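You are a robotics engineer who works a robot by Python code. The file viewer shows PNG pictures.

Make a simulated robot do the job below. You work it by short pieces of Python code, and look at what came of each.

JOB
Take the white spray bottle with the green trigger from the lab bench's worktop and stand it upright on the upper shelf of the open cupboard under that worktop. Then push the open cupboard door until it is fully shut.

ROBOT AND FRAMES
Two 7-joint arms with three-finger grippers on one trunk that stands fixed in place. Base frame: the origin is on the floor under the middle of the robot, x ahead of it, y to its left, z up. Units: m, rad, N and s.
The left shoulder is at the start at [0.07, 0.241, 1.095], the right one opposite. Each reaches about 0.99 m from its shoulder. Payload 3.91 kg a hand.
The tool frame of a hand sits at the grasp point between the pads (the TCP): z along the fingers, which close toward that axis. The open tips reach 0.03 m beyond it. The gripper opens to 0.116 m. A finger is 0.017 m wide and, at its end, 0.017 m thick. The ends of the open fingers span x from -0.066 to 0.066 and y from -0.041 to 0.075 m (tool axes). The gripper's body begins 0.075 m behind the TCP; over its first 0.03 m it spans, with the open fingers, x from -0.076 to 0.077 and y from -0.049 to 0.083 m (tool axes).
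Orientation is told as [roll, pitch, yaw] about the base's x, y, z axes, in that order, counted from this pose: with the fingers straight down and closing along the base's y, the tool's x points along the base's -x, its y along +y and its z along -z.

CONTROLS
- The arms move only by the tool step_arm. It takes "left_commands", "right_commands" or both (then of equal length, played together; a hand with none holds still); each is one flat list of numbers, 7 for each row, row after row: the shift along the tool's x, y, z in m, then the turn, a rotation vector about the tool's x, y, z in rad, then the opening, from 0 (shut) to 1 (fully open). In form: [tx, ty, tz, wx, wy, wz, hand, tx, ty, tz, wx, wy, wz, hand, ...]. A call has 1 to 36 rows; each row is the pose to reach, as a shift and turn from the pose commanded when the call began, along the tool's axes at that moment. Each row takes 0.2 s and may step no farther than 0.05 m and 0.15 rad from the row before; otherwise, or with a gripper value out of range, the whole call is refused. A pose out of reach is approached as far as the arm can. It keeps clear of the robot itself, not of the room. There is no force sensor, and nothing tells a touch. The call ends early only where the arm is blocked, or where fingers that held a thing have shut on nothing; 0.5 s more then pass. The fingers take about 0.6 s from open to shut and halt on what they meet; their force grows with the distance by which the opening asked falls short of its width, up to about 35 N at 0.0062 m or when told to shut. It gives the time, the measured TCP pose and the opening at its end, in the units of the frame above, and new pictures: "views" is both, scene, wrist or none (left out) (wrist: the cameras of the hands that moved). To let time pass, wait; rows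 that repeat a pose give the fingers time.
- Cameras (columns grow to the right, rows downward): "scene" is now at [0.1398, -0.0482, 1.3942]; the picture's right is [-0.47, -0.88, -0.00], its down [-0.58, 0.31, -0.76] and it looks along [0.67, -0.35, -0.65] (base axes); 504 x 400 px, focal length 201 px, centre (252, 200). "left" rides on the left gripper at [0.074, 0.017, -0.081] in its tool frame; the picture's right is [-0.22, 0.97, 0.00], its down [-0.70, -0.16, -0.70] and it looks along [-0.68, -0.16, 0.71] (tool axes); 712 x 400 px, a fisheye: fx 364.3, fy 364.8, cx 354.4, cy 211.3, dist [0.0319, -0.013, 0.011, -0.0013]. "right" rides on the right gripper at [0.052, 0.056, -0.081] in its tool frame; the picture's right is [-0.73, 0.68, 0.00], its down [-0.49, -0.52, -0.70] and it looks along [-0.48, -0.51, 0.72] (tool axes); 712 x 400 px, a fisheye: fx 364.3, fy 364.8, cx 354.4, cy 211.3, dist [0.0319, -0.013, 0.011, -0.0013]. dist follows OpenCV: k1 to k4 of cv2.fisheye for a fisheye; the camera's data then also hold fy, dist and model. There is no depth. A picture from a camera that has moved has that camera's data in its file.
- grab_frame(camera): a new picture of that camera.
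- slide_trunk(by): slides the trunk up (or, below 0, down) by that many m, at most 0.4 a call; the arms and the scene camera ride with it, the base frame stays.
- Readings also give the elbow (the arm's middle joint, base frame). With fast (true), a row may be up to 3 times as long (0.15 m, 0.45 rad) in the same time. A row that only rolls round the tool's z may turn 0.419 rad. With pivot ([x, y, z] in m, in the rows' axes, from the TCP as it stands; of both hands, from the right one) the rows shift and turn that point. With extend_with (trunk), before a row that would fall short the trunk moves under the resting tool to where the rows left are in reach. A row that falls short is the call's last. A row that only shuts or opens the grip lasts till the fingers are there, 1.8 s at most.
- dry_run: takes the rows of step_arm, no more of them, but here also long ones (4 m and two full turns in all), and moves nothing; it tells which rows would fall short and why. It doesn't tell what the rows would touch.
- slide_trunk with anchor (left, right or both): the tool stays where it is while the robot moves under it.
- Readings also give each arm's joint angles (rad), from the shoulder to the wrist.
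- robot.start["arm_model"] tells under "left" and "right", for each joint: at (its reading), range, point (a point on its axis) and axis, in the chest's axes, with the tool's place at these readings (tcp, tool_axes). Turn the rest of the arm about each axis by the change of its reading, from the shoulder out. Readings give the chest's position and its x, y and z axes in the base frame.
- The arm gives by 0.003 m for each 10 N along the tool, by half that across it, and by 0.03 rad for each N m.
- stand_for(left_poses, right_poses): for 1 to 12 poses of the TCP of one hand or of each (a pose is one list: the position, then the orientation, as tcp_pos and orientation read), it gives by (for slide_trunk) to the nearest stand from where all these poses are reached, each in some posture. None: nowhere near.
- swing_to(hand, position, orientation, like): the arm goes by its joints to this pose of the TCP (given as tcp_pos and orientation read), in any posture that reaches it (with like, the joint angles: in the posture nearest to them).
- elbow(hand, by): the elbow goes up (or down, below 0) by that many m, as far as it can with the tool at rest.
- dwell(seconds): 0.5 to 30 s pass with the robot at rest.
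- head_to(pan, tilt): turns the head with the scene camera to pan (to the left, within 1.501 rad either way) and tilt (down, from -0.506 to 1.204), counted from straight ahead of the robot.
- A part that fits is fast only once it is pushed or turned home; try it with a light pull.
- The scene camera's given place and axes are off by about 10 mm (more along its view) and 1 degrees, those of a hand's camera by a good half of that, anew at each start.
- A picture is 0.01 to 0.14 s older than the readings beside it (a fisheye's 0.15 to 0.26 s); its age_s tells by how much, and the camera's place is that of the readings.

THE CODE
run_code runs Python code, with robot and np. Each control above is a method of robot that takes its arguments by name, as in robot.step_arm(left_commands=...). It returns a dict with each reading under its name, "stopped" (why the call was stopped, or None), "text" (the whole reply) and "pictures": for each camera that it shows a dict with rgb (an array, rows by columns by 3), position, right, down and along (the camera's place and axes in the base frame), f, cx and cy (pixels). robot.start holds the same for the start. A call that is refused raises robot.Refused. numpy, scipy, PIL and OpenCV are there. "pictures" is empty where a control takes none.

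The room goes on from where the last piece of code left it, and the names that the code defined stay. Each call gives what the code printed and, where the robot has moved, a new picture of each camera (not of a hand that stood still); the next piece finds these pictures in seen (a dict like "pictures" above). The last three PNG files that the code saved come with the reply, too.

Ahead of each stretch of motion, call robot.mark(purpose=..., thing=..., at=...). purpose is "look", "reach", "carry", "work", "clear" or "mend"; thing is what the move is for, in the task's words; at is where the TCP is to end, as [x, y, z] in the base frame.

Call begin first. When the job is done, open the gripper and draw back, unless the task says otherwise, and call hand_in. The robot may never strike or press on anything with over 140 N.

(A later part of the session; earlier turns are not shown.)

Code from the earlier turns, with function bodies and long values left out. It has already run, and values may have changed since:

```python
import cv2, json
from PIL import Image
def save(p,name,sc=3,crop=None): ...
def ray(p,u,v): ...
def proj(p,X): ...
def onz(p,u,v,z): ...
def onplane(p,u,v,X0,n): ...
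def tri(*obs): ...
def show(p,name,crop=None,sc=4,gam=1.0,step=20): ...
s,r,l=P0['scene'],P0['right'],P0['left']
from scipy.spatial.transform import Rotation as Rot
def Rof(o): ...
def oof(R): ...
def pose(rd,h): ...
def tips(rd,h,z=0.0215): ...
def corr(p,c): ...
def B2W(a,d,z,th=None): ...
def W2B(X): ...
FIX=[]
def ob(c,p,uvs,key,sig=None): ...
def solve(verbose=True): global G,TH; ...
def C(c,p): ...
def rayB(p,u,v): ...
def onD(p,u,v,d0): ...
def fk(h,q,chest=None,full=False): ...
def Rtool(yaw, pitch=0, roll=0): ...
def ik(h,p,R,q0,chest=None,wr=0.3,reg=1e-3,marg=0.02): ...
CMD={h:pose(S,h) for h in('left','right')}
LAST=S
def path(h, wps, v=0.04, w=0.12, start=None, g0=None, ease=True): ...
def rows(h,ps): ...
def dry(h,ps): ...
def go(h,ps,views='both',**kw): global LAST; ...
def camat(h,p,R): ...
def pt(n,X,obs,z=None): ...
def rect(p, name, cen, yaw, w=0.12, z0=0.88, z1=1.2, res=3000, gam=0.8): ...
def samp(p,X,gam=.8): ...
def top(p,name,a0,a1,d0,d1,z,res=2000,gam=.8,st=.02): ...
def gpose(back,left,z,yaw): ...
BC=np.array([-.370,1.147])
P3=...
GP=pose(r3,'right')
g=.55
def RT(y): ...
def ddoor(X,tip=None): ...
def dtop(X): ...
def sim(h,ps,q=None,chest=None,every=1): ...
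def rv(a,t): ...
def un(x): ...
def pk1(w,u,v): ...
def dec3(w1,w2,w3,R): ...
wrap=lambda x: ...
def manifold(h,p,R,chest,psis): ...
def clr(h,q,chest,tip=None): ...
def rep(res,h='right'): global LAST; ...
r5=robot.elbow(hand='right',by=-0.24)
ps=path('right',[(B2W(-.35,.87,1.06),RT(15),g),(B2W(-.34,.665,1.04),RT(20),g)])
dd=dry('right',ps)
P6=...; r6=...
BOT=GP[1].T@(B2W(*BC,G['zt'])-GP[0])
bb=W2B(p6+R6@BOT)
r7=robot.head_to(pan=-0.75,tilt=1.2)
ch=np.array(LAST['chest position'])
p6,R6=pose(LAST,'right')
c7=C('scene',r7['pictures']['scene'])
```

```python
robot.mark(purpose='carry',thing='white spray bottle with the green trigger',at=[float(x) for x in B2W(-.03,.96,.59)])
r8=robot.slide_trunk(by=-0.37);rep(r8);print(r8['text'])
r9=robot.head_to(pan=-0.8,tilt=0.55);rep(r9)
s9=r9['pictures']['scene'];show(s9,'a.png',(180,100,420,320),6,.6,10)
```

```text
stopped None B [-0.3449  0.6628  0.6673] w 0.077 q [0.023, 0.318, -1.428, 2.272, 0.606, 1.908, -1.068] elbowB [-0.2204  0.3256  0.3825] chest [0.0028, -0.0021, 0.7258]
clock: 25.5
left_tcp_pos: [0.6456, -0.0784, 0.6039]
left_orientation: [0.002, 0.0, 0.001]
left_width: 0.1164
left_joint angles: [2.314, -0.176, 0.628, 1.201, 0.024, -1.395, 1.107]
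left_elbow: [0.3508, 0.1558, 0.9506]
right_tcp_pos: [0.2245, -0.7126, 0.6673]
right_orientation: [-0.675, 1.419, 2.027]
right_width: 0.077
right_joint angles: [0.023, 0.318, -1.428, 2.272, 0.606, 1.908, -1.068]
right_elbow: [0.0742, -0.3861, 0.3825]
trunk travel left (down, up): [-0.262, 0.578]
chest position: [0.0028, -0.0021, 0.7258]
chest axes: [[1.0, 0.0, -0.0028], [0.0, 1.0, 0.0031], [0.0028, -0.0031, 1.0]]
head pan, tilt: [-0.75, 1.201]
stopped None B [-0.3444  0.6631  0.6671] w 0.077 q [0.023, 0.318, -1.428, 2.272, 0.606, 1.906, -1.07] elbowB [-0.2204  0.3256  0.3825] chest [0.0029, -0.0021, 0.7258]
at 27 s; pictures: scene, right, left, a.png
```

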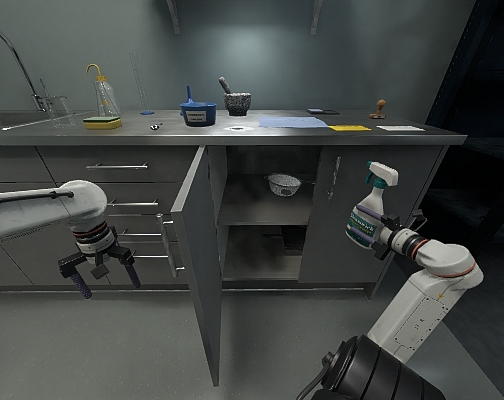

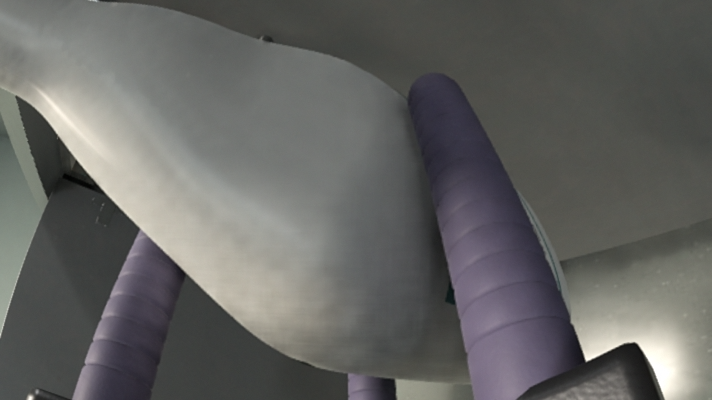

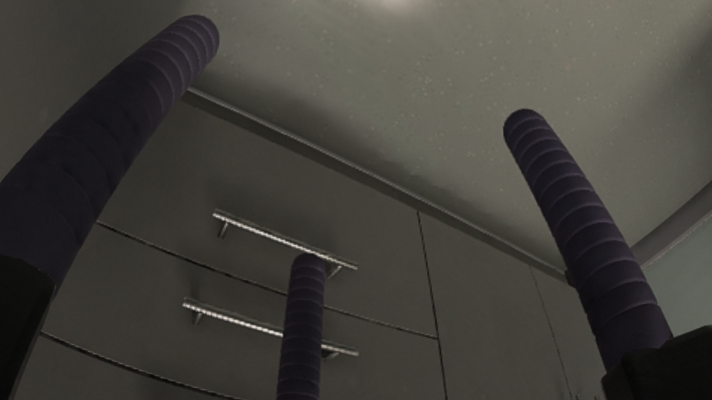

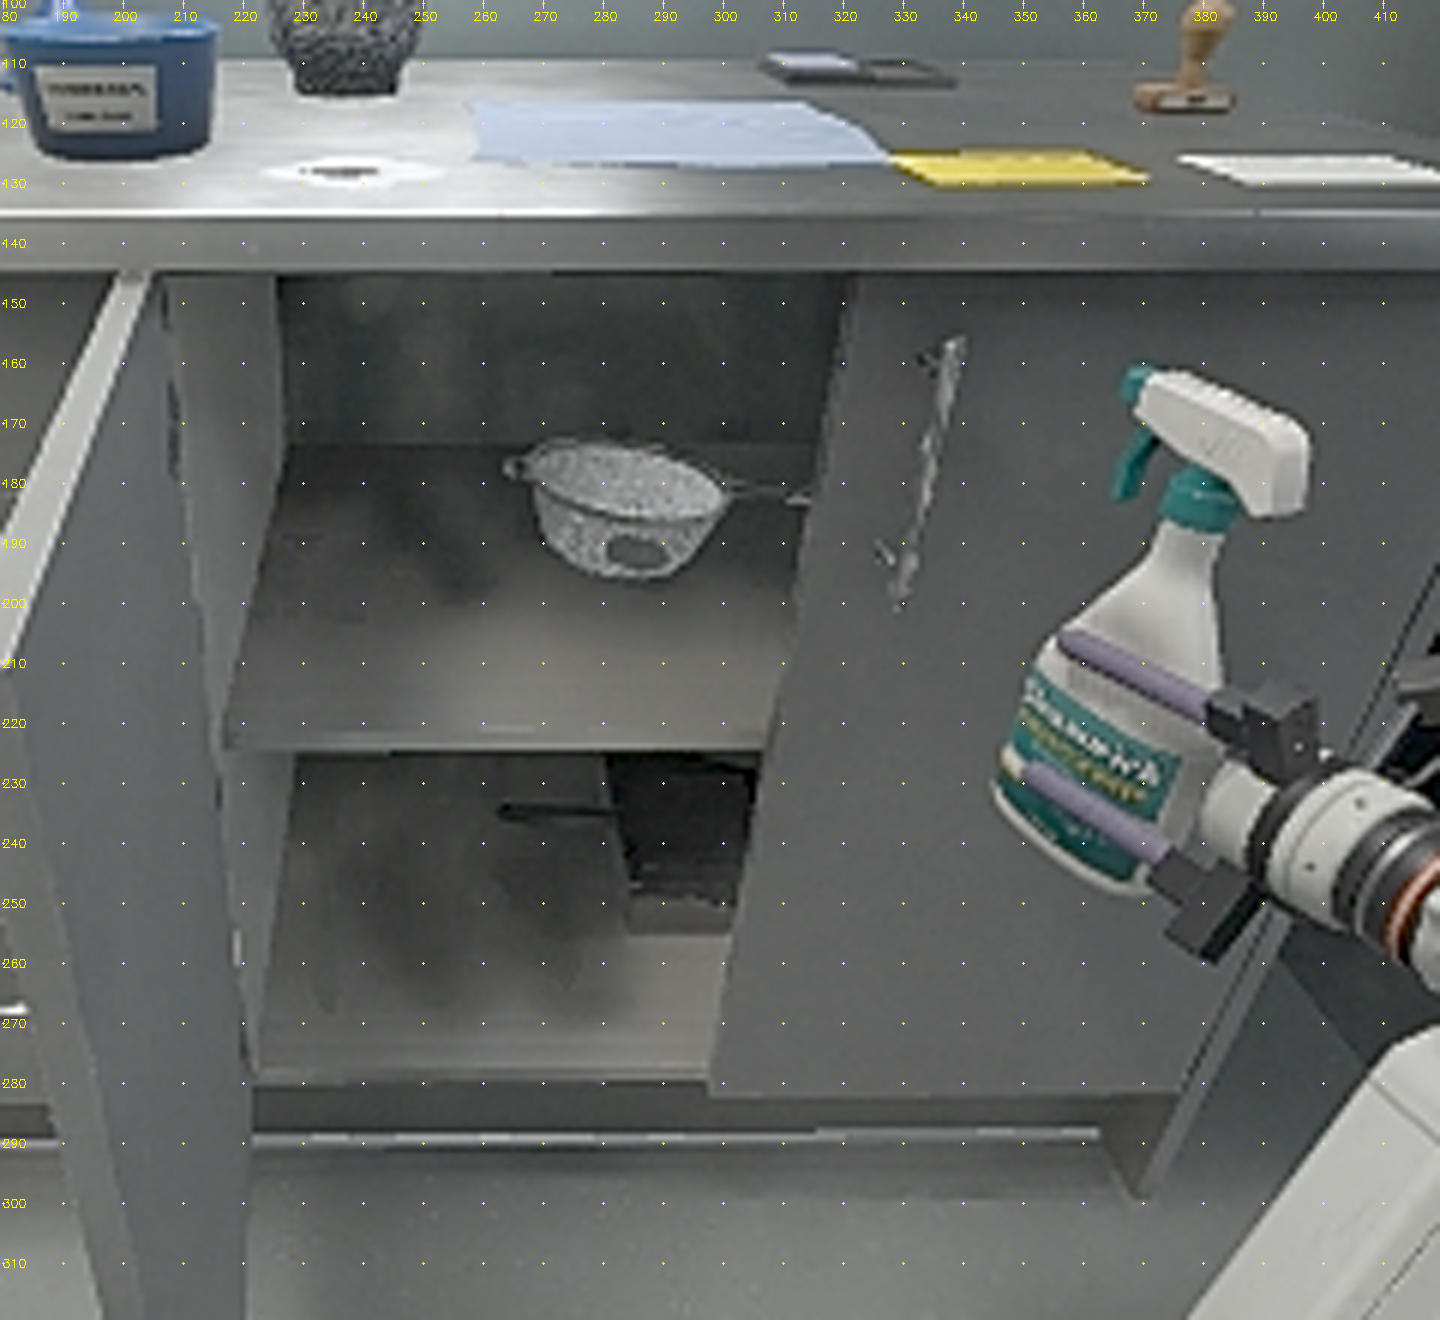

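```python
s7=r7['pictures']['scene'];l9=seen['left']
show(s9,'a.png',(50,150,240,400),5,.6,10)
show(s7,'b.png',(180,50,350,240),7,.6,10)
show(s9,'c.png',(205,160,325,240),11,.6,10)
for rd,p in((r9,s9),(r7,s7),(r6,P6['scene'])):
    print([proj(C('scene',p),t).round(1) for h in('left','right') for t in tips(rd,h)])
gs=np.asarray(s9['rgb']).mean(2)
for u in(230,260,290): print(u,gs[217:229,u-3:u+4].mean(1).round())
```

```text
[array([ 87.2, 295.1]), array([122.5, 261.3]), array([136.8, 284.4]), array([370.8, 215.3]), array([352.2, 228.5]), array([358.3, 206.5])]
[array([ 98.9, 128. ]), array([122.2,  97. ]), array([144.2, 120.4]), array([418.8,  45.9]), array([387.1,  65.4]), array([408.9,  28.5])]
[array([164.3, 225.1]), array([191.4, 204.4]), array([201.3, 226.1]), array([464.5, 210.5]), array([433. , 221.1]), array([450.5, 196.8])]
230 [48. 47. 47. 47. 48. 51. 52. 57. 25. 16. 20. 20.]
260 [76. 75. 76. 76. 84. 70. 74. 88. 10. 16. 17. 18.]
290 [68. 68. 69. 70. 70. 73. 76. 83.  2.  2.  4.  3.]
at 27 s; pictures: a.png, b.png, c.png
```

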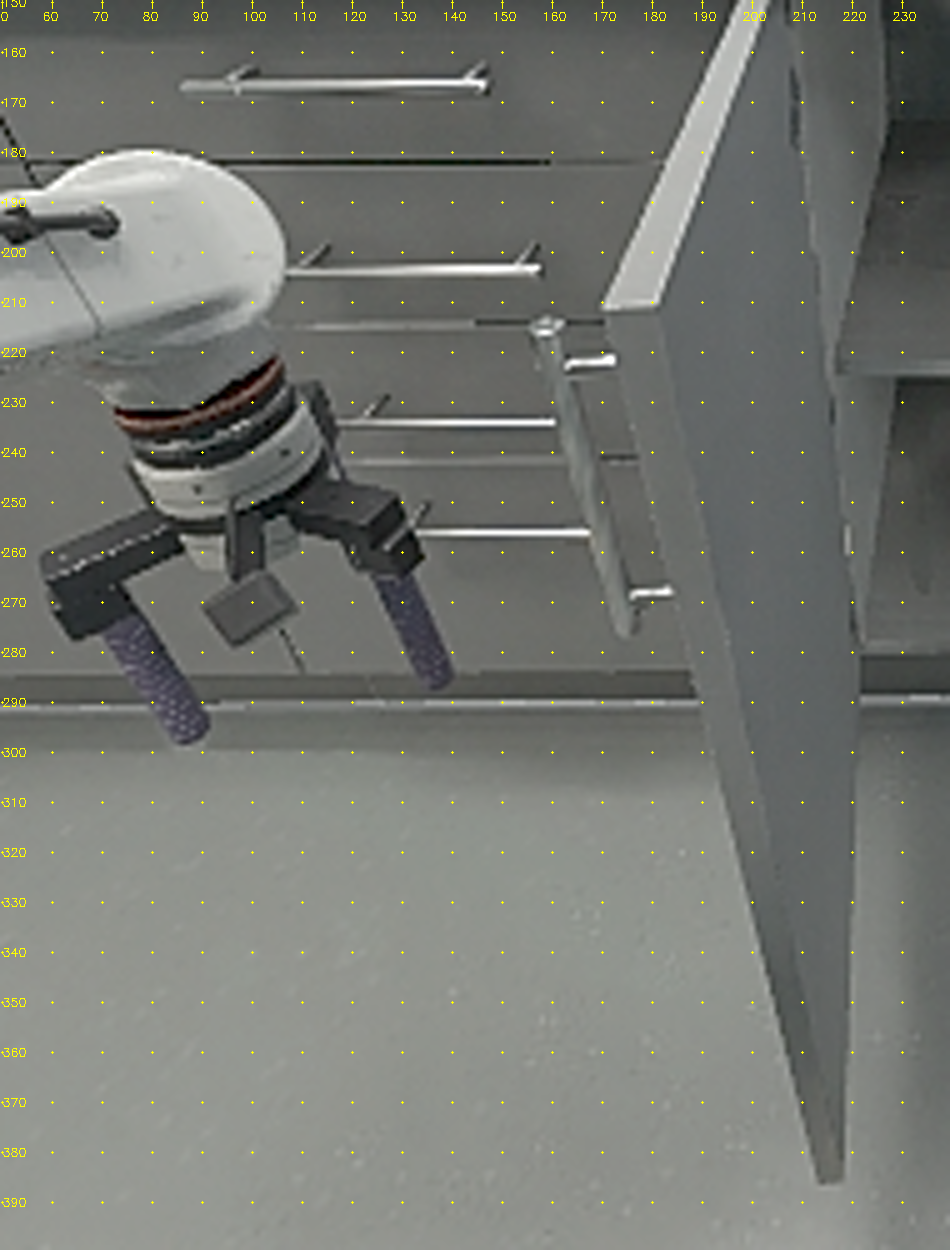

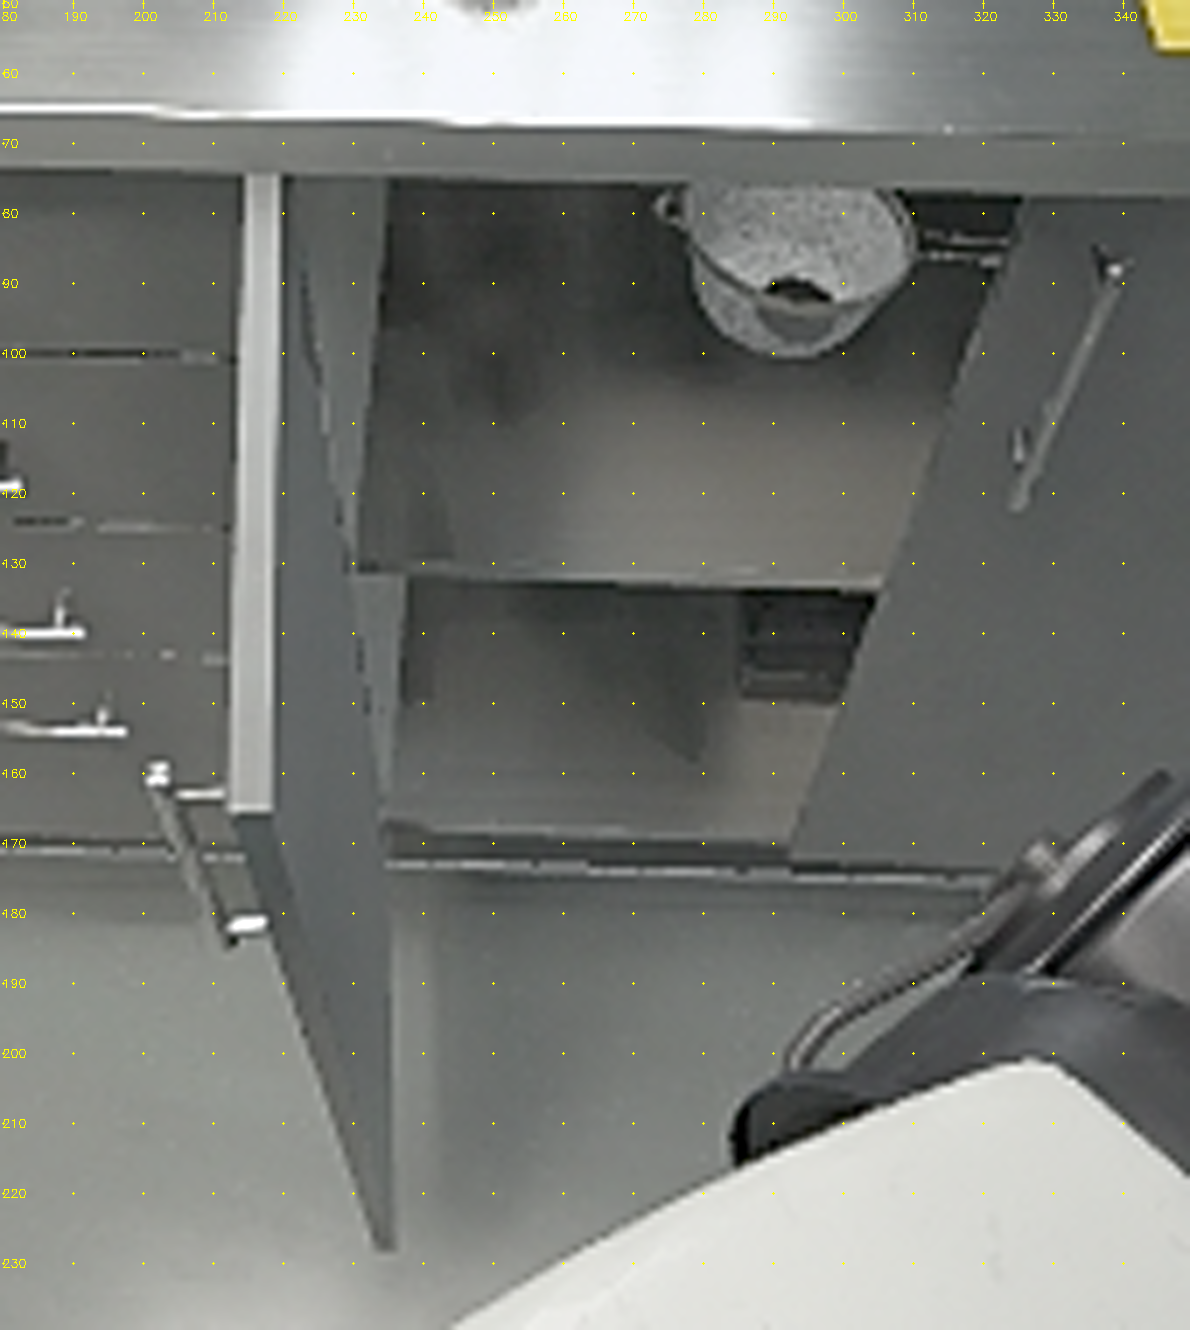

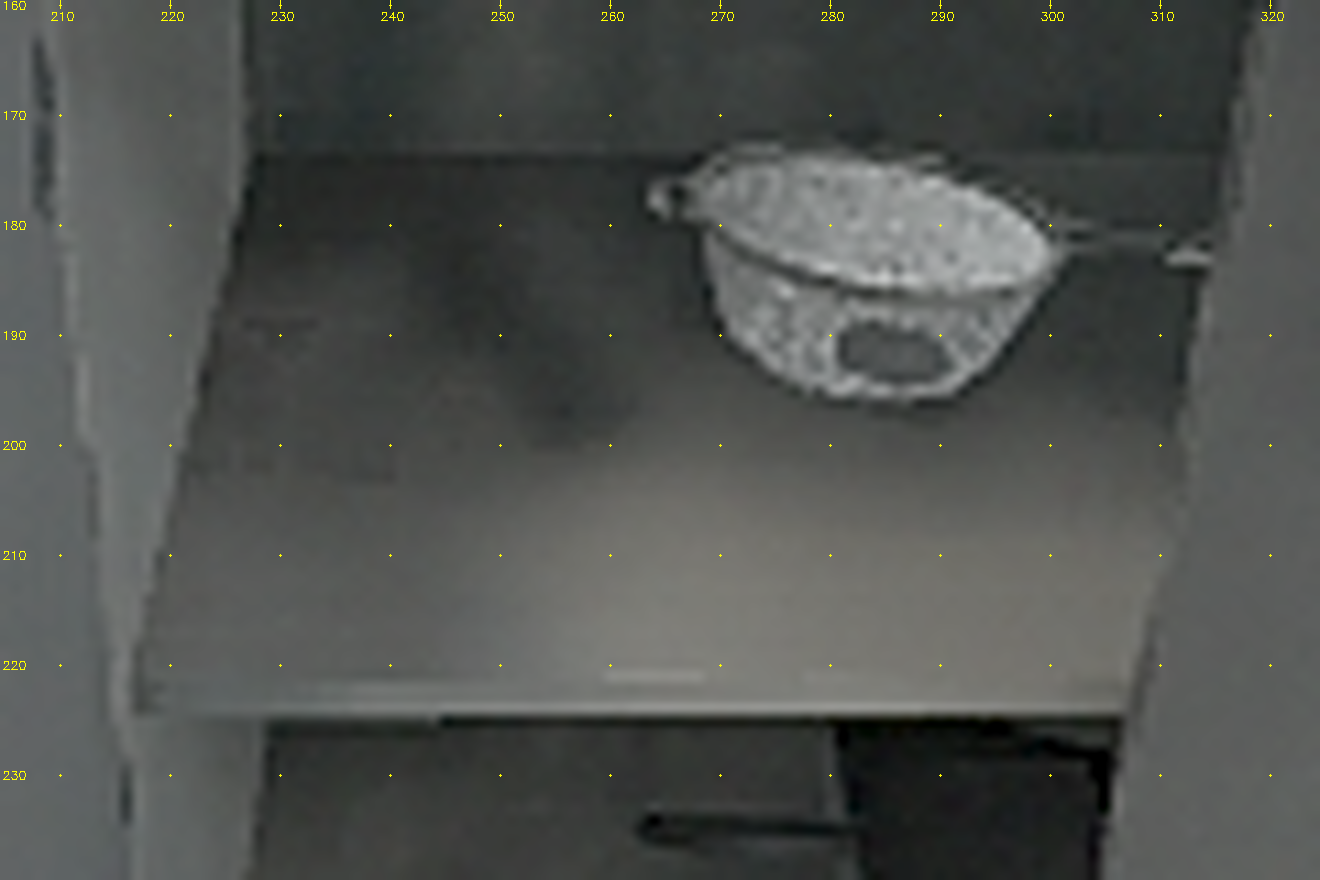

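```python
t9l,t9r=tips(r9,'left'),tips(r9,'right');t7l,t7r=tips(r7,'left'),tips(r7,'right')
for uv,X in[((87.2,294.3),t9l[0]),((136.8,284),t9l[2]),((352.3,228.7),t9r[1]),((358.5,206.7),t9r[2])]: FIX.append(('scene',s9,uv,X,.6))
for uv,X in[((99.3,127.8),t7l[0]),((144.2,121),t7l[2]),((386.8,65.5),t7r[1]),((408.7,28.8),t7r[2])]: FIX.append(('scene',s7,uv,X,.8))
ob('scene',s9,[(245,224.7),(275,224.5),(300,224.4)],(None,'ds','zs2'),.4);ob('scene',s9,[(264,221),(240,221.2)],(None,'ds','zs'),.4)
ob('scene',s7,[(245,131.7),(265,132.5),(295,133.5)],(None,'ds','zs2'),.4)
ob('scene',s9,[(217,224.5)],('ain','ds','zs2'));ob('scene',s7,[(231,131.3)],('ain','ds','zs2'))
ob('scene',s9,[(227.4,173.5)],('ain','dback','zs'));ob('scene',s9,[(260,173.5),(305,173.4)],(None,'dback','zs'))
ob('scene',s9,[(221.3,200)],('ain',None,'zs'));ob('scene',s7,[(234.7,78),(232.7,102)],('ain',None,'zs'))
ob('scene',s9,[(200,135),(300,135),(389,135)],(None,'de','zt'));ob('scene',s9,[(185,144.5),(290,144.4),(400,144.4)],(None,'de','zu'))
ob('scene',s7,[(205,65.6),(315,68)],(None,'de','zt'));ob('scene',s7,[(200,74),(315,77.2)],(None,'de','zu'))
ob('scene',s9,[(322.5,146),(314,190),(307,224),(301.3,255)],('ae','dd',None));ob('scene',s9,[(297.3,282.3)],('ae','dd','zb'));ob('scene',s9,[(375.5,281.7)],('ar','dd','zb'))
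ob('scene',s7,[(326,78),(305,134)],('ae','dd',None));ob('scene',s7,[(291.5,172)],('ae','dd','zb'),1)
ob('scene',s9,[(338.5,156.7)],('ah','dh','zh1'));ob('scene',s9,[(329,200.7)],('ah','dh','zh2'))
ob('scene',s7,[(338.7,88)],('ah','dh','zh1'));ob('scene',s7,[(324.8,122)],('ah','dh','zh2'))
ob('scene',s9,[(147.3,166.7)],('a1','dh','z1'));ob('scene',s9,[(85.5,167)],('a2','dh','z1'));ob('scene',s9,[(158,203.5)],('a1','dh','z2'))
ob('scene',s7,[(191.5,140)],('a1','dh','z3'));ob('scene',s7,[(197.5,154)],('a1','dh','z4'))
ob('left',l9,[(213,213)],('a1','dh','z4'),2);ob('left',l9,[(358,267)],('a2','dh','z4'),2);ob('left',l9,[(183,302)],('a1','dh','z3'),2);ob('left',l9,[(359,353)],('a2','dh','z3'),2);ob('left',l9,[(418,210)],('as1','dd','zb'),2)
pt('do',(.16,.41,.88),[('scene',s9,(170.3,211.3)),('scene',s7,(212,165.6))])
pt('di',(.14,.41,.88),[('scene',s9,(181,211)),('scene',s7,(218.5,165.6))])
ob('scene',s9,[(213,386.3)],('doa','dod','zb'));ob('scene',s9,[(218,386)],('dia','did','zb'));ob('scene',s7,[(236,228.3)],('dia','did','zb'))
pt('oh',(.2,.45,.84),[('scene',s9,(158.7,214.8)),('scene',s7,(202.2,160))],'zh1');ob('scene',s9,[(174.8,276)],('oha','ohd','zh2'))
pt('hook',(-.1,1.2,.58),[('scene',s9,(265.5,177.5)),('scene',s7,(275.5,79.3)),('right',r,(496,292),2)])
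solve()
c9=C('scene',s9);c7=C('scene',s7)
print('door top near hinge',W2B(onz(c9,199,145.5,G['doz'])),W2B(onz(c9,204.5,145.5,G['doz'])),W2B(onz(c7,214.5,75,G['doz'])),W2B(onz(c7,219.5,75,G['doz'])))
print('sieve',W2B(onz(c9,286,192,G['zs'])),W2B(onz(c7,293.5,94,G['zs'])))
```

```text
scene [ 0.0016 -0.0124 -0.0094  0.0183  0.0016 -0.0026]
left [ 0.0035  0.0013 -0.0036 -0.0021 -0.0017  0.0083]
right [ 0.0069 -0.0083 -0.0014  0.0043  0.0121  0.0034]
th 45.05657185503508 rms 0.4376774831907005
{'a1': (0.3715, 0.0022), 'a2': (0.5733, 0.003), 'ae': (-0.2163, 0.0019), 'ah': (-0.2626, 0.002), 'ain': (0.1761, 0.0027), 'ar': (-0.6321, 0.0044), 'as1': (0.7533, 0.0045), 'c1a': (-0.2659, 0.0026), 'c1d': (1.1371, 0.0016), 'c2a': (-0.0064, 0.0034), 'c2d': (1.1426, 0.0022), 'carda': (-0.3821, 0.0021), 'cardd': (0.9208, 0.0013), 'cola': (-0.3711, 0.0028), 'cold': (1.1547, 0.0072), 'colz': (1.1303, 0.0016), 'dback': (1.3713, 0.0086), 'dd': (0.8246, 0.0022), 'de': (0.7753, 0.0018), 'dh': (0.7786, 0.0017), 'dia': (0.1426, 0.0016), 'did': (0.4127, 0.0018), 'diz': (0.8735, 0.0021), 'doa': (0.1599, 0.0017), 'dod': (0.4121, 0.0018), 'doz': (0.8734, 0.0021), 'ds': (0.8488, 0.0032), 'funa': (0.3205, 0.0048), 'fund': (1.2299, 0.006), 'funz': (1.0349, 0.0034), 'hooka': (-0.0535, 0.003), 'hookd': (1.1103, 0.0086), 'hookz': (0.6168, 0.0054), 'inka': (-0.2806, 0.0029), 'inkd': (1.2281, 0.003), 'lba': (-0.365, 0.0025), 'lbd': (1.1011, 0.0037), 'lbz': (0.9224, 0.0029), 'lta': (-0.3648, 0.0025), 'ltd': (1.098, 0.0019), 'ltz': (1.0111, 0.001), 'oha': (0.2014, 0.0016), 'ohd': (0.4502, 0.0019), 'rba': (-0.4006, 0.0026), 'rbd': (1.1045, 0.0032), 'rbz': (0.9327, 0.003), 'rta': (-0.4001, 0.0026), 'rtd': (1.1044, 0.0031), 'rtz': (0.9995, 0.0016), 'yda': (-0.3583, 0.0025), 'ydd': (1.1053, 0.0038), 'ydz': (0.9582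, 0.0025), 'z1': (0.8078, 0.0014), 'z2': (0.6626, 0.002), 'z3': (0.5175, 0.0019), 'z4': (0.3937, 0.0025), 'zb': (0.1428, 0.0038), 'zh1': (0.8397, 0.0013), 'zh2': (0.6713, 0.002), 'zs': (0.5271, 0.003), 'zs2': (0.5078, 0.0032), 'zt': (0.9115, 0.0009), 'zu': (0.8821, 0.001)}
big right (543, 311) ('ain', 'dback', 'zs') [-2.0149 -0.167 ]
door top near hinge [0.194  0.7923 0.8734] [0.1763 0.7922 0.8734] [0.1923 0.7831 0.8734] [0.1746 0.7838 0.8734]
sieve [-0.1699  1.1123  0.5271] [-0.1672  1.1152  0.5271]
at 27 s; pictures: none, as the robot has not moved
```

```python
CMD['right']=(pose(LAST,'right')[0],RT(20));CMD['left']=pose(LAST,'left')
DH=np.array([.186,.80]);DT=np.array([.151,.412])
w=[(B2W(-.22,.68,.655),RT(28),g),(B2W(-.10,.76,.645),RT(27),g),(B2W(-.045,.85,.643),RT(24),g),(B2W(-.015,.94,.64),RT(22),g)]
ps=path('right',w,v=.035);dry('right',ps);sim('right',ps)
for p,R,_ in ps:
    cam=W2B(p+R@np.array([.06,.065,-.092]));fr=W2B(p+R@np.array([0,.01,.07]));print(cam.round(3),round(np.linalg.norm(cam[:2]-[-.216,.83]),3),round(np.linalg.norm(cam[:2]-[-.262,.778]),3),'front-handle',round(np.linalg.norm(fr[:2]-[-.262,.778]),3))
r9p=seen['right'] if 'right' in seen else robot.grab_frame(camera='right')['pictures']['right']
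show(r9p,'a.png',(0,70,200,300),5,.5,20)
cr=C('right',r9p)
for X in[(.176,.843,.882),(.176,.843,.864),(.176,.843,.84),(.176,.775,.882),(.176,.775,.912),(.176,.82,.873)]: print(X,proj(cr,B2W(*X)))
```

```text
every row is in reach
[-0.33  0.66  0.67] [ 0.03  0.29 -1.46  2.29  0.6   1.9  -1.06] elb [-0.21  0.32  0.38] wr [-0.41  0.45  0.69] 0.0 0.0 (0.324, 0.36)
[-0.29  0.67  0.66] [ 0.06  0.25 -1.52  2.34  0.58  1.89 -1.05] elb [-0.2   0.32  0.38] wr [-0.38  0.46  0.69] 0.0 0.0 (0.324, 0.356)
[-0.26  0.67  0.66] [ 0.08  0.21 -1.59  2.37  0.56  1.87 -1.03] elb [-0.18  0.32  0.37] wr [-0.36  0.47  0.69] 0.0 0.0 (0.323, 0.35)
[-0.23  0.68  0.66] [ 0.1   0.18 -1.67  2.4   0.54  1.85 -1.02] elb [-0.16  0.31  0.37] wr [-0.33  0.48  0.68] 0.0 0.0 (0.318, 0.342)
[-0.2   0.69  0.65] [ 0.12  0.14 -1.76  2.42  0.48  1.81 -1.  ] elb [-0.15  0.31  0.37] wr [-0.3   0.49  0.68] 0.0 0.0 (0.302, 0.335)
[-0.17  0.7   0.65] [ 0.16  0.11 -1.86  2.43  0.4   1.75 -0.97] elb [-0.13  0.32  0.37] wr [-0.27  0.51  0.68] 0.0 0.0 (0.283, 0.323)
[-0.14  0.72  0.65] [ 0.19  0.09 -1.96  2.41  0.32  1.7  -0.94] elb [-0.11  0.32  0.37] wr [-0.24  0.53  0.68] 0.0 0.0 (0.264, 0.309)
[-0.11  0.75  0.65] [ 0.24  0.07 -2.04  2.37  0.25  1.65 -0.93] elb [-0.09  0.33  0.37] wr [-0.22  0.55  0.67] 0.0 0.0 (0.245, 0.293)
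[-0.09  0.77  0.64] [ 0.29  0.07 -2.12  2.32  0.18  1.59 -0.91] elb [-0.07  0.34  0.38] wr [-0.19  0.57  0.67] 0.0 0.0 (0.226, 0.276)
[-0.07  0.8   0.64] [ 0.34  0.06 -2.18  2.25  0.12  1.53 -0.89] elb [-0.06  0.35  0.39] wr [-0.17  0.6   0.67] 0.0 0.0 (0.207, 0.258)
[-0.05  0.83  0.64] [ 0.4   0.07 -2.22  2.17  0.08  1.47 -0.88] elb [-0.04  0.37  0.4 ] wr [-0.15  0.63  0.67] 0.0 0.0 (0.189, 0.24)
[-0.04  0.86  0.64] [ 0.46  0.07 -2.26  2.08  0.04  1.4  -0.87] elb [-0.03  0.38  0.41] wr [-0.13  0.66  0.67] 0.0 0.0 (0.173, 0.223)
[-0.03  0.89  0.64] [ 0.52  0.09 -2.28  1.99  0.02  1.34 -0.87] elb [-0.02  0.4   0.42] wr [-0.12  0.69  0.67] 0.0 0.0 (0.161, 0.21)
[-0.02  0.92  0.64] [ 0.58  0.11 -2.29  1.88  0.01  1.27 -0.87] elb [-0.01  0.42  0.43] wr [-0.1   0.72  0.67] 0.0 0.0 (0.153, 0.2)
[-0.01  0.94  0.64] [ 0.61  0.12 -2.29  1.82  0.01  1.24 -0.87] elb [-0.01  0.43  0.44] wr [-0.1   0.73  0.67] 0.0 0.0 (0.15, 0.197)
[-0.425  0.609  0.729] 0.304 0.235 front-handle 0.069
[-0.393  0.616  0.726] 0.278 0.209 front-handle 0.047
[-0.361  0.624  0.723] 0.252 0.183 front-handle 0.045
[-0.33   0.635  0.72 ] 0.226 0.158 front-handle 0.066
[-0.298  0.646  0.717] 0.202 0.137 front-handle 0.093
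[-0.268  0.662  0.714] 0.176 0.117 front-handle 0.119
[-0.241  0.681  0.712] 0.151 0.099 front-handle 0.147
[-0.215  0.703  0.71 ] 0.127 0.089 front-handle 0.175
[-0.192  0.727  0.709] 0.106 0.087 front-handle 0.202
[-0.172  0.753  0.708] 0.089 0.094 front-handle 0.229
[-0.155  0.781  0.708] 0.079 0.107 front-handle 0.256
[-0.14   0.81   0.707] 0.079 0.126 front-handle 0.282
[-0.127  0.841  0.706] 0.09 0.149 front-handle 0.309
[-0.117  0.872  0.705] 0.108 0.173 front-handle 0.337
[-0.112  0.888  0.704] 0.119 0.186 front-handle 0.35
(0.176, 0.843, 0.882) [ 61.9942 161.0095]
(0.176, 0.843, 0.864) [ 71.288  164.9777]
(0.176, 0.843, 0.84) [ 83.8119 170.2724]
(0.176, 0.775, 0.882) [ 45.0182 198.0876]
(0.176, 0.775, 0.912) [ 29.1206 191.3176]
(0.176, 0.82, 0.873) [ 60.8873 175.1868]
at 27 s; pictures: scene, a.png
```

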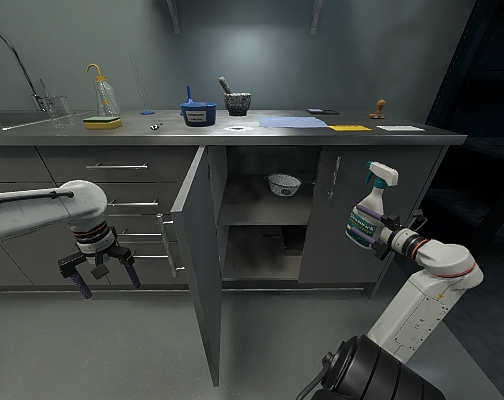

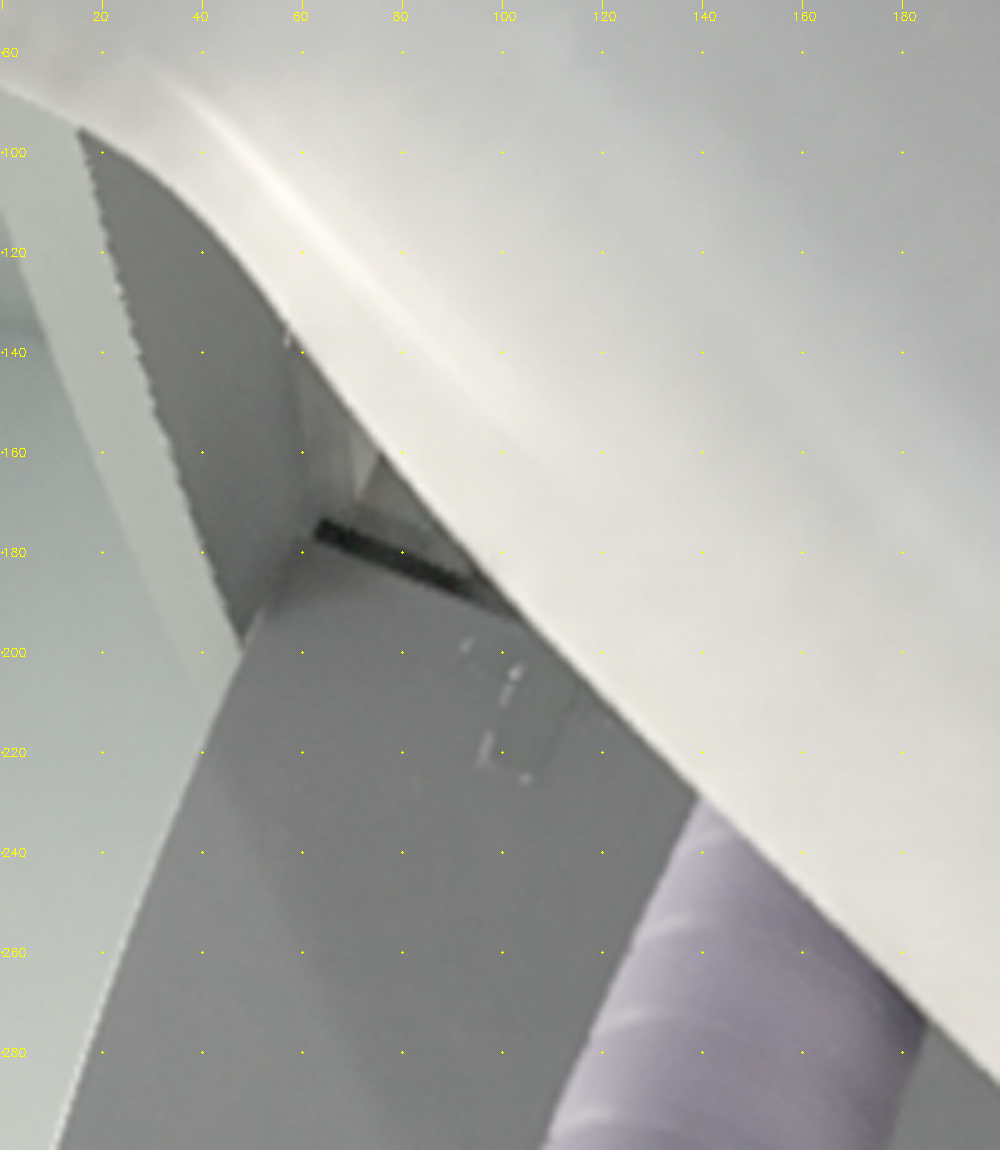

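```python
r10=go('right',path('right',w[:2]+[(B2W(-.085,.78,.645),RT(26),g)],v=.035))
P10=r10['pictures'];show(P10['scene'],'a.png',(160,130,400,400),5,.6,10)
for t in tips(r10,'right'): print(proj(C('scene',P10['scene']),t))
```

```text
stopped None B [-0.0858  0.7812  0.6446] err 0.0015 0.0072 w 0.077 q [0.304, 0.07, -2.131, 2.309, 0.169, 1.578, -0.908] elbowB [-0.0681  0.3466  0.3809] chest [0.003, -0.001, 0.7254]
[287.4808 202.7083]
[271.6731 214.9874]
[273.2555 195.4745]
at 30 s; pictures: scene, right, a.png
```

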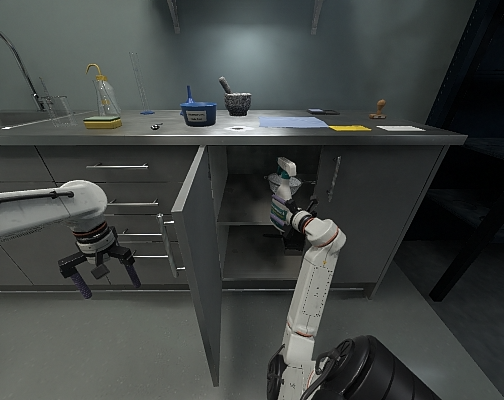

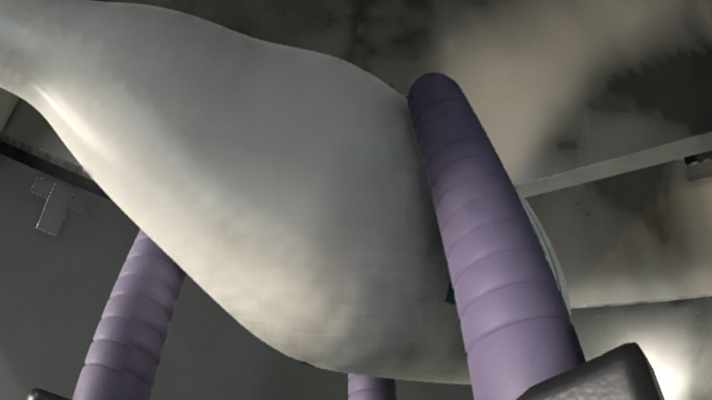

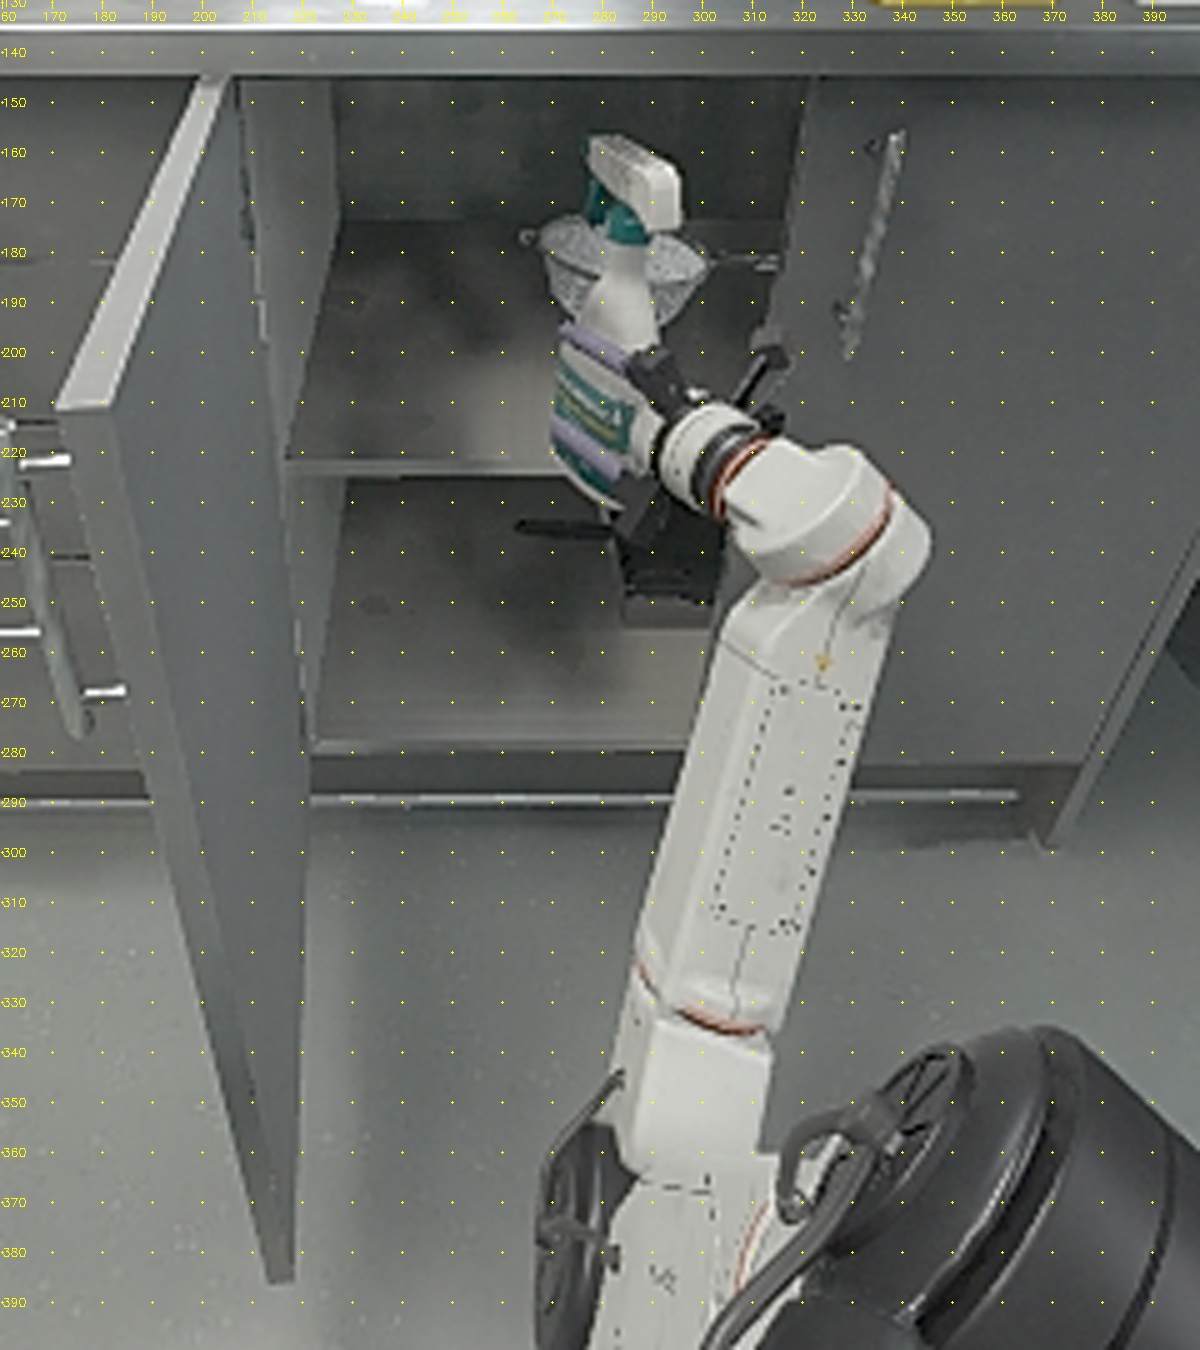

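```python
r10p=P10['right'];show(r10p,'a.png',(500,100,712,230),6,.6,10)
gs=np.asarray(r10p['rgb']).mean(2);cr=C('right',r10p)
for u in(545,590,640,690):
    col=gs[:,u-1:u+2].mean(1);gr=np.diff(cv2.GaussianBlur(col[:,None],(1,3),0)[:,0])
    pr=[np.interp(u,*np.array([proj(cr,B2W(a,G['ds'],z)) for a in np.linspace(.05,-.35,40)]).T) for z in(G['zs'],G['zs2'])]
    print(u,np.round(pr,1),[int(v)-5+np.argmax(abs(gr[int(v)-5:int(v)+6]))+.5 for v in pr])
```

```text
545 [178.4 195. ] [np.float64(176.5), np.float64(192.5)]
590 [166.4 184.2] [np.float64(164.5), np.float64(180.5)]
640 [152.8 171.8] [np.float64(150.5), np.float64(168.5)]
690 [139.  159.1] [np.float64(136.5), np.float64(155.5)]
at 30 s; pictures: a.png
```

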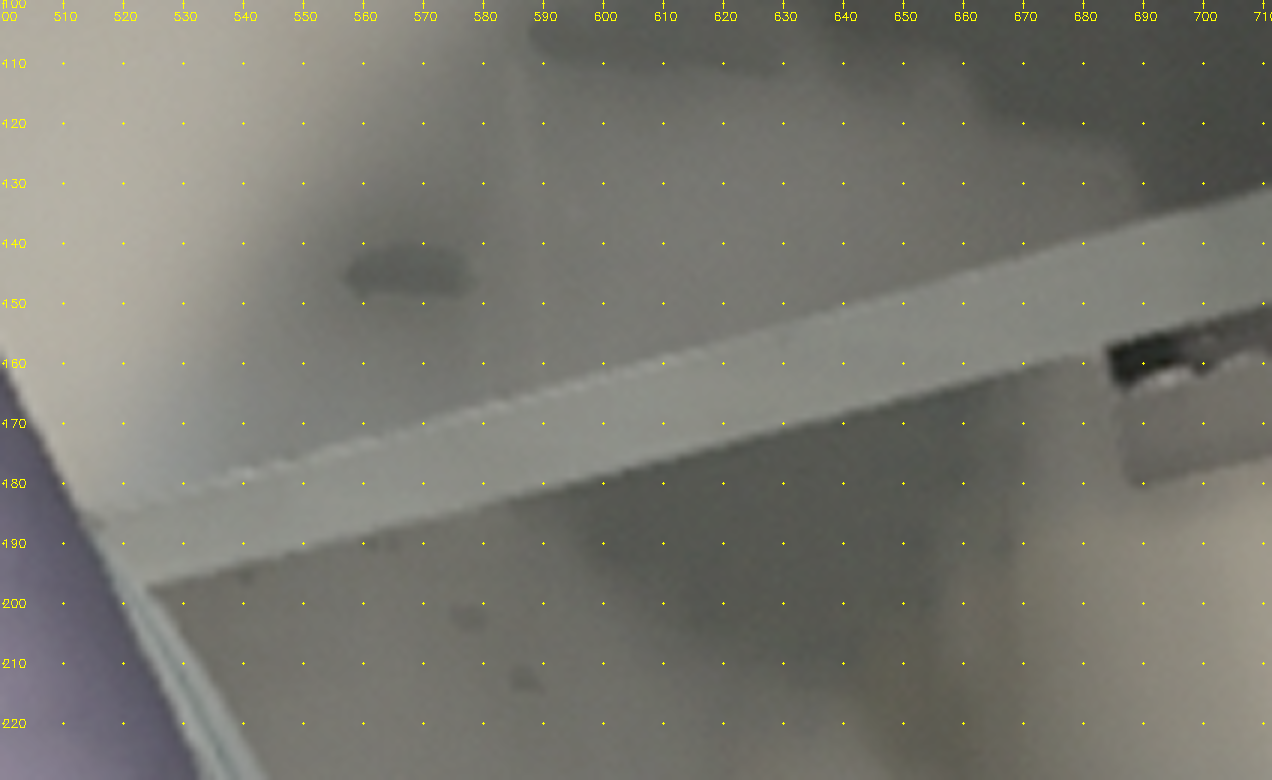

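```python
ob('right',r10p,[(545,177),(590,164.5),(640,150.5),(690,136.5)],(None,'ds','zs'),2);ob('right',r10p,[(545,192.5),(590,180.5),(640,168.5),(690,155.5)],(None,'ds','zs2'),2)
import io,contextlib
with contextlib.redirect_stdout(io.StringIO()): solve()
print({k:round(G[k],4) for k in('zs','zs2','ds','zt','dd')})
zp=G['zs']+(GP[0][2]-G['zt'])-0.0015;print(zp)
assert abs(zp-.616)<.005
CMD['right']=(pose(r10,'right')[0],CMD['right'][1])
ps=path('right',[(B2W(-.045,.85,.643),RT(24),g),(B2W(-.018,.932,.638),RT(22),g),(B2W(-.015,.94,zp+.010),RT(22),g)],v=.03)+[(B2W(-.015,.94,zp+dz),RT(22),g) for dz in(.004,0)]
r11=go('right',ps);P11=r11['pictures'];show(P11['scene'],'a.png',(205,135,325,245),9,.6,10)
print(Rot.from_matrix(RT(22).T@pose(r11,'right')[1]).as_rotvec(degrees=True),Rot.from_matrix(RT(26).T@pose(r10,'right')[1]).as_rotvec(degrees=True))
Image.fromarray(np.vstack([P3['right']['rgb'],P10['right']['rgb'],P11['right']['rgb']])).save('b.png')
```

```text
{'zs': np.float64(0.5252), 'zs2': np.float64(0.5065), 'ds': np.float64(0.8509), 'zt': np.float64(0.9117), 'dd': np.float64(0.8253)}
0.6137659525220474
stopped None B [-0.0136  0.9399  0.6161] err 0.0027 0.0125 w 0.077 q [0.579, 0.098, -2.278, 1.82, 0.068, 1.19, -0.894] elbowB [-0.0093  0.4159  0.431 ] chest [0.0031, -0.0005, 0.7253]
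[ 0.2502  0.3011 -0.5997] [ 0.333   0.1046 -0.1991]
at 33 s; pictures: scene, right, a.png, b.png
```

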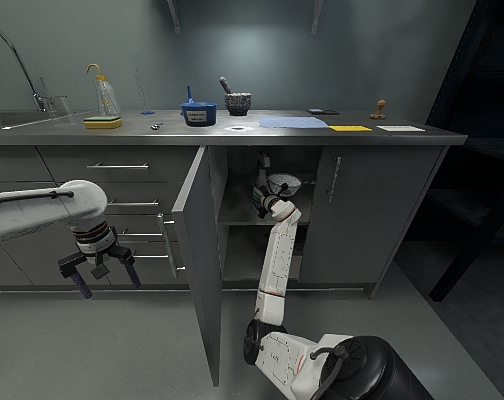

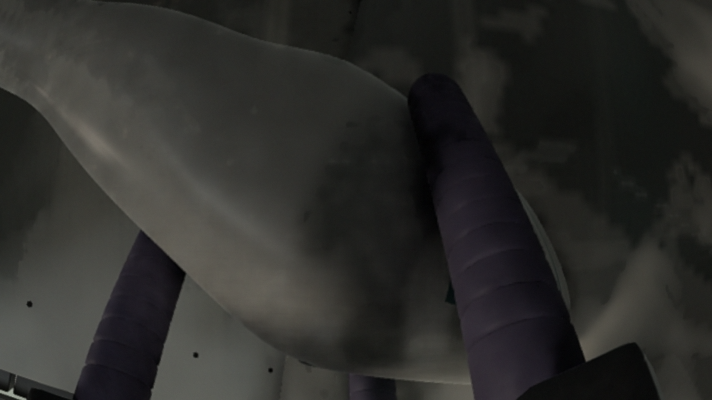

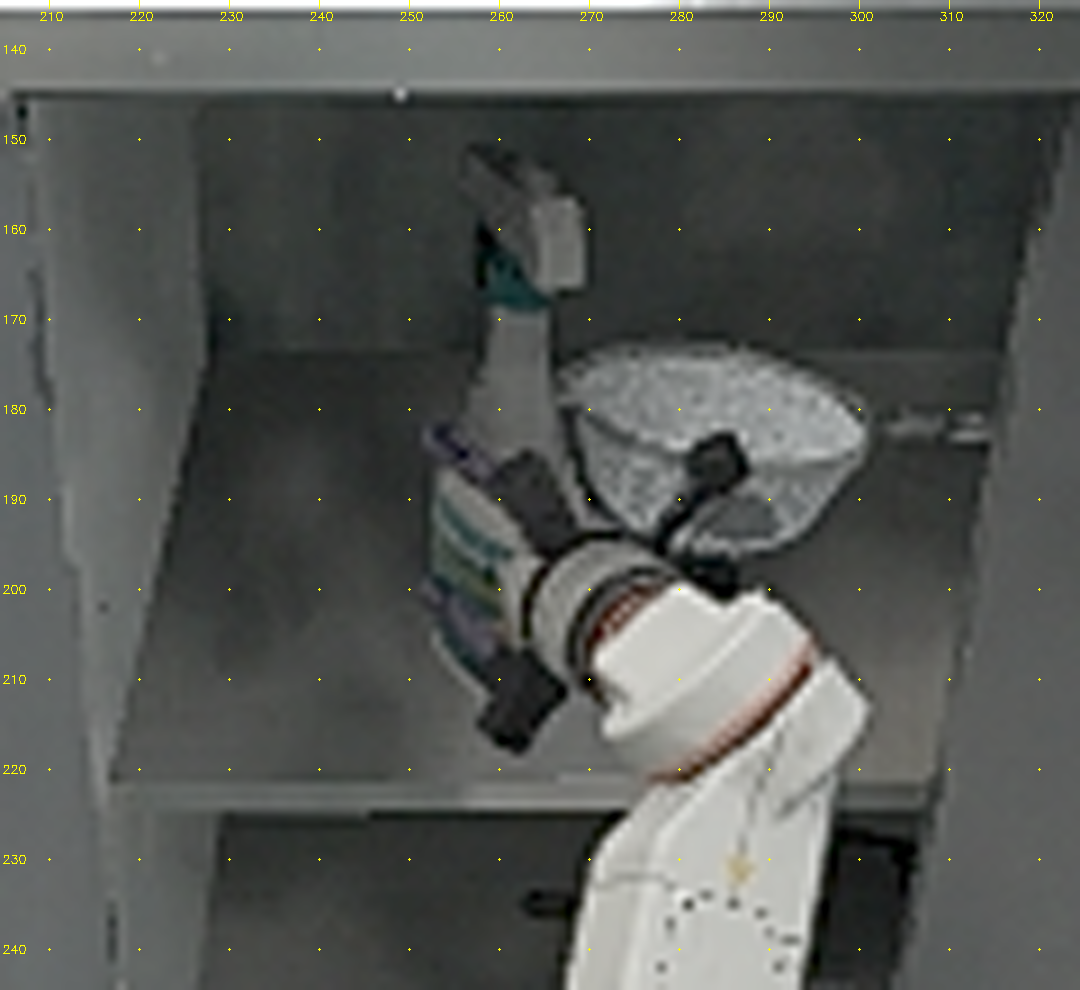

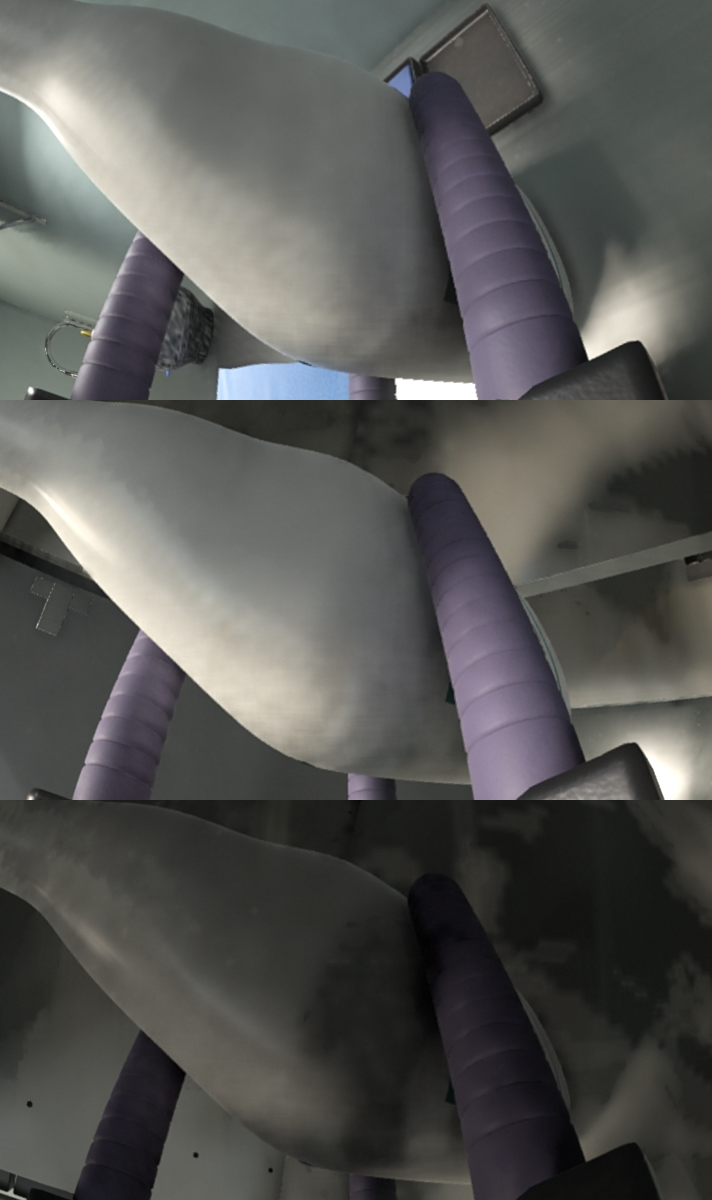

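```python
robot.mark(purpose='clear',thing='white spray bottle with the green trigger',at=[float(x) for x in B2W(-.38,.66,.66)])
rt=np.array([-np.cos(np.radians(22)),np.sin(np.radians(22)),0]);pp=np.array([-.015,.94,zp])
r12=go('right',[(B2W(*(pp+rt*k+[0,0,dz])),RT(22),gg) for k,gg,dz in[(0,.69,0),(0,.76,0),(.002,.88,.001),(.004,1.,.002)]])
P12=r12['pictures'];show(P12['scene'],'a.png',(205,135,325,245),9,.6,10);show(P12['right'],'b.png',None,2,.5,40)
```

```text
stopped None B [-0.0194  0.941   0.617 ] err 0.0015 0.006 w 0.116 q [0.581, 0.103, -2.271, 1.815, 0.073, 1.197, -0.894] elbowB [-0.0123  0.4177  0.4302] chest [0.0031, -0.0006, 0.7251]
at 34 s; pictures: scene, right, a.png, b.png
```

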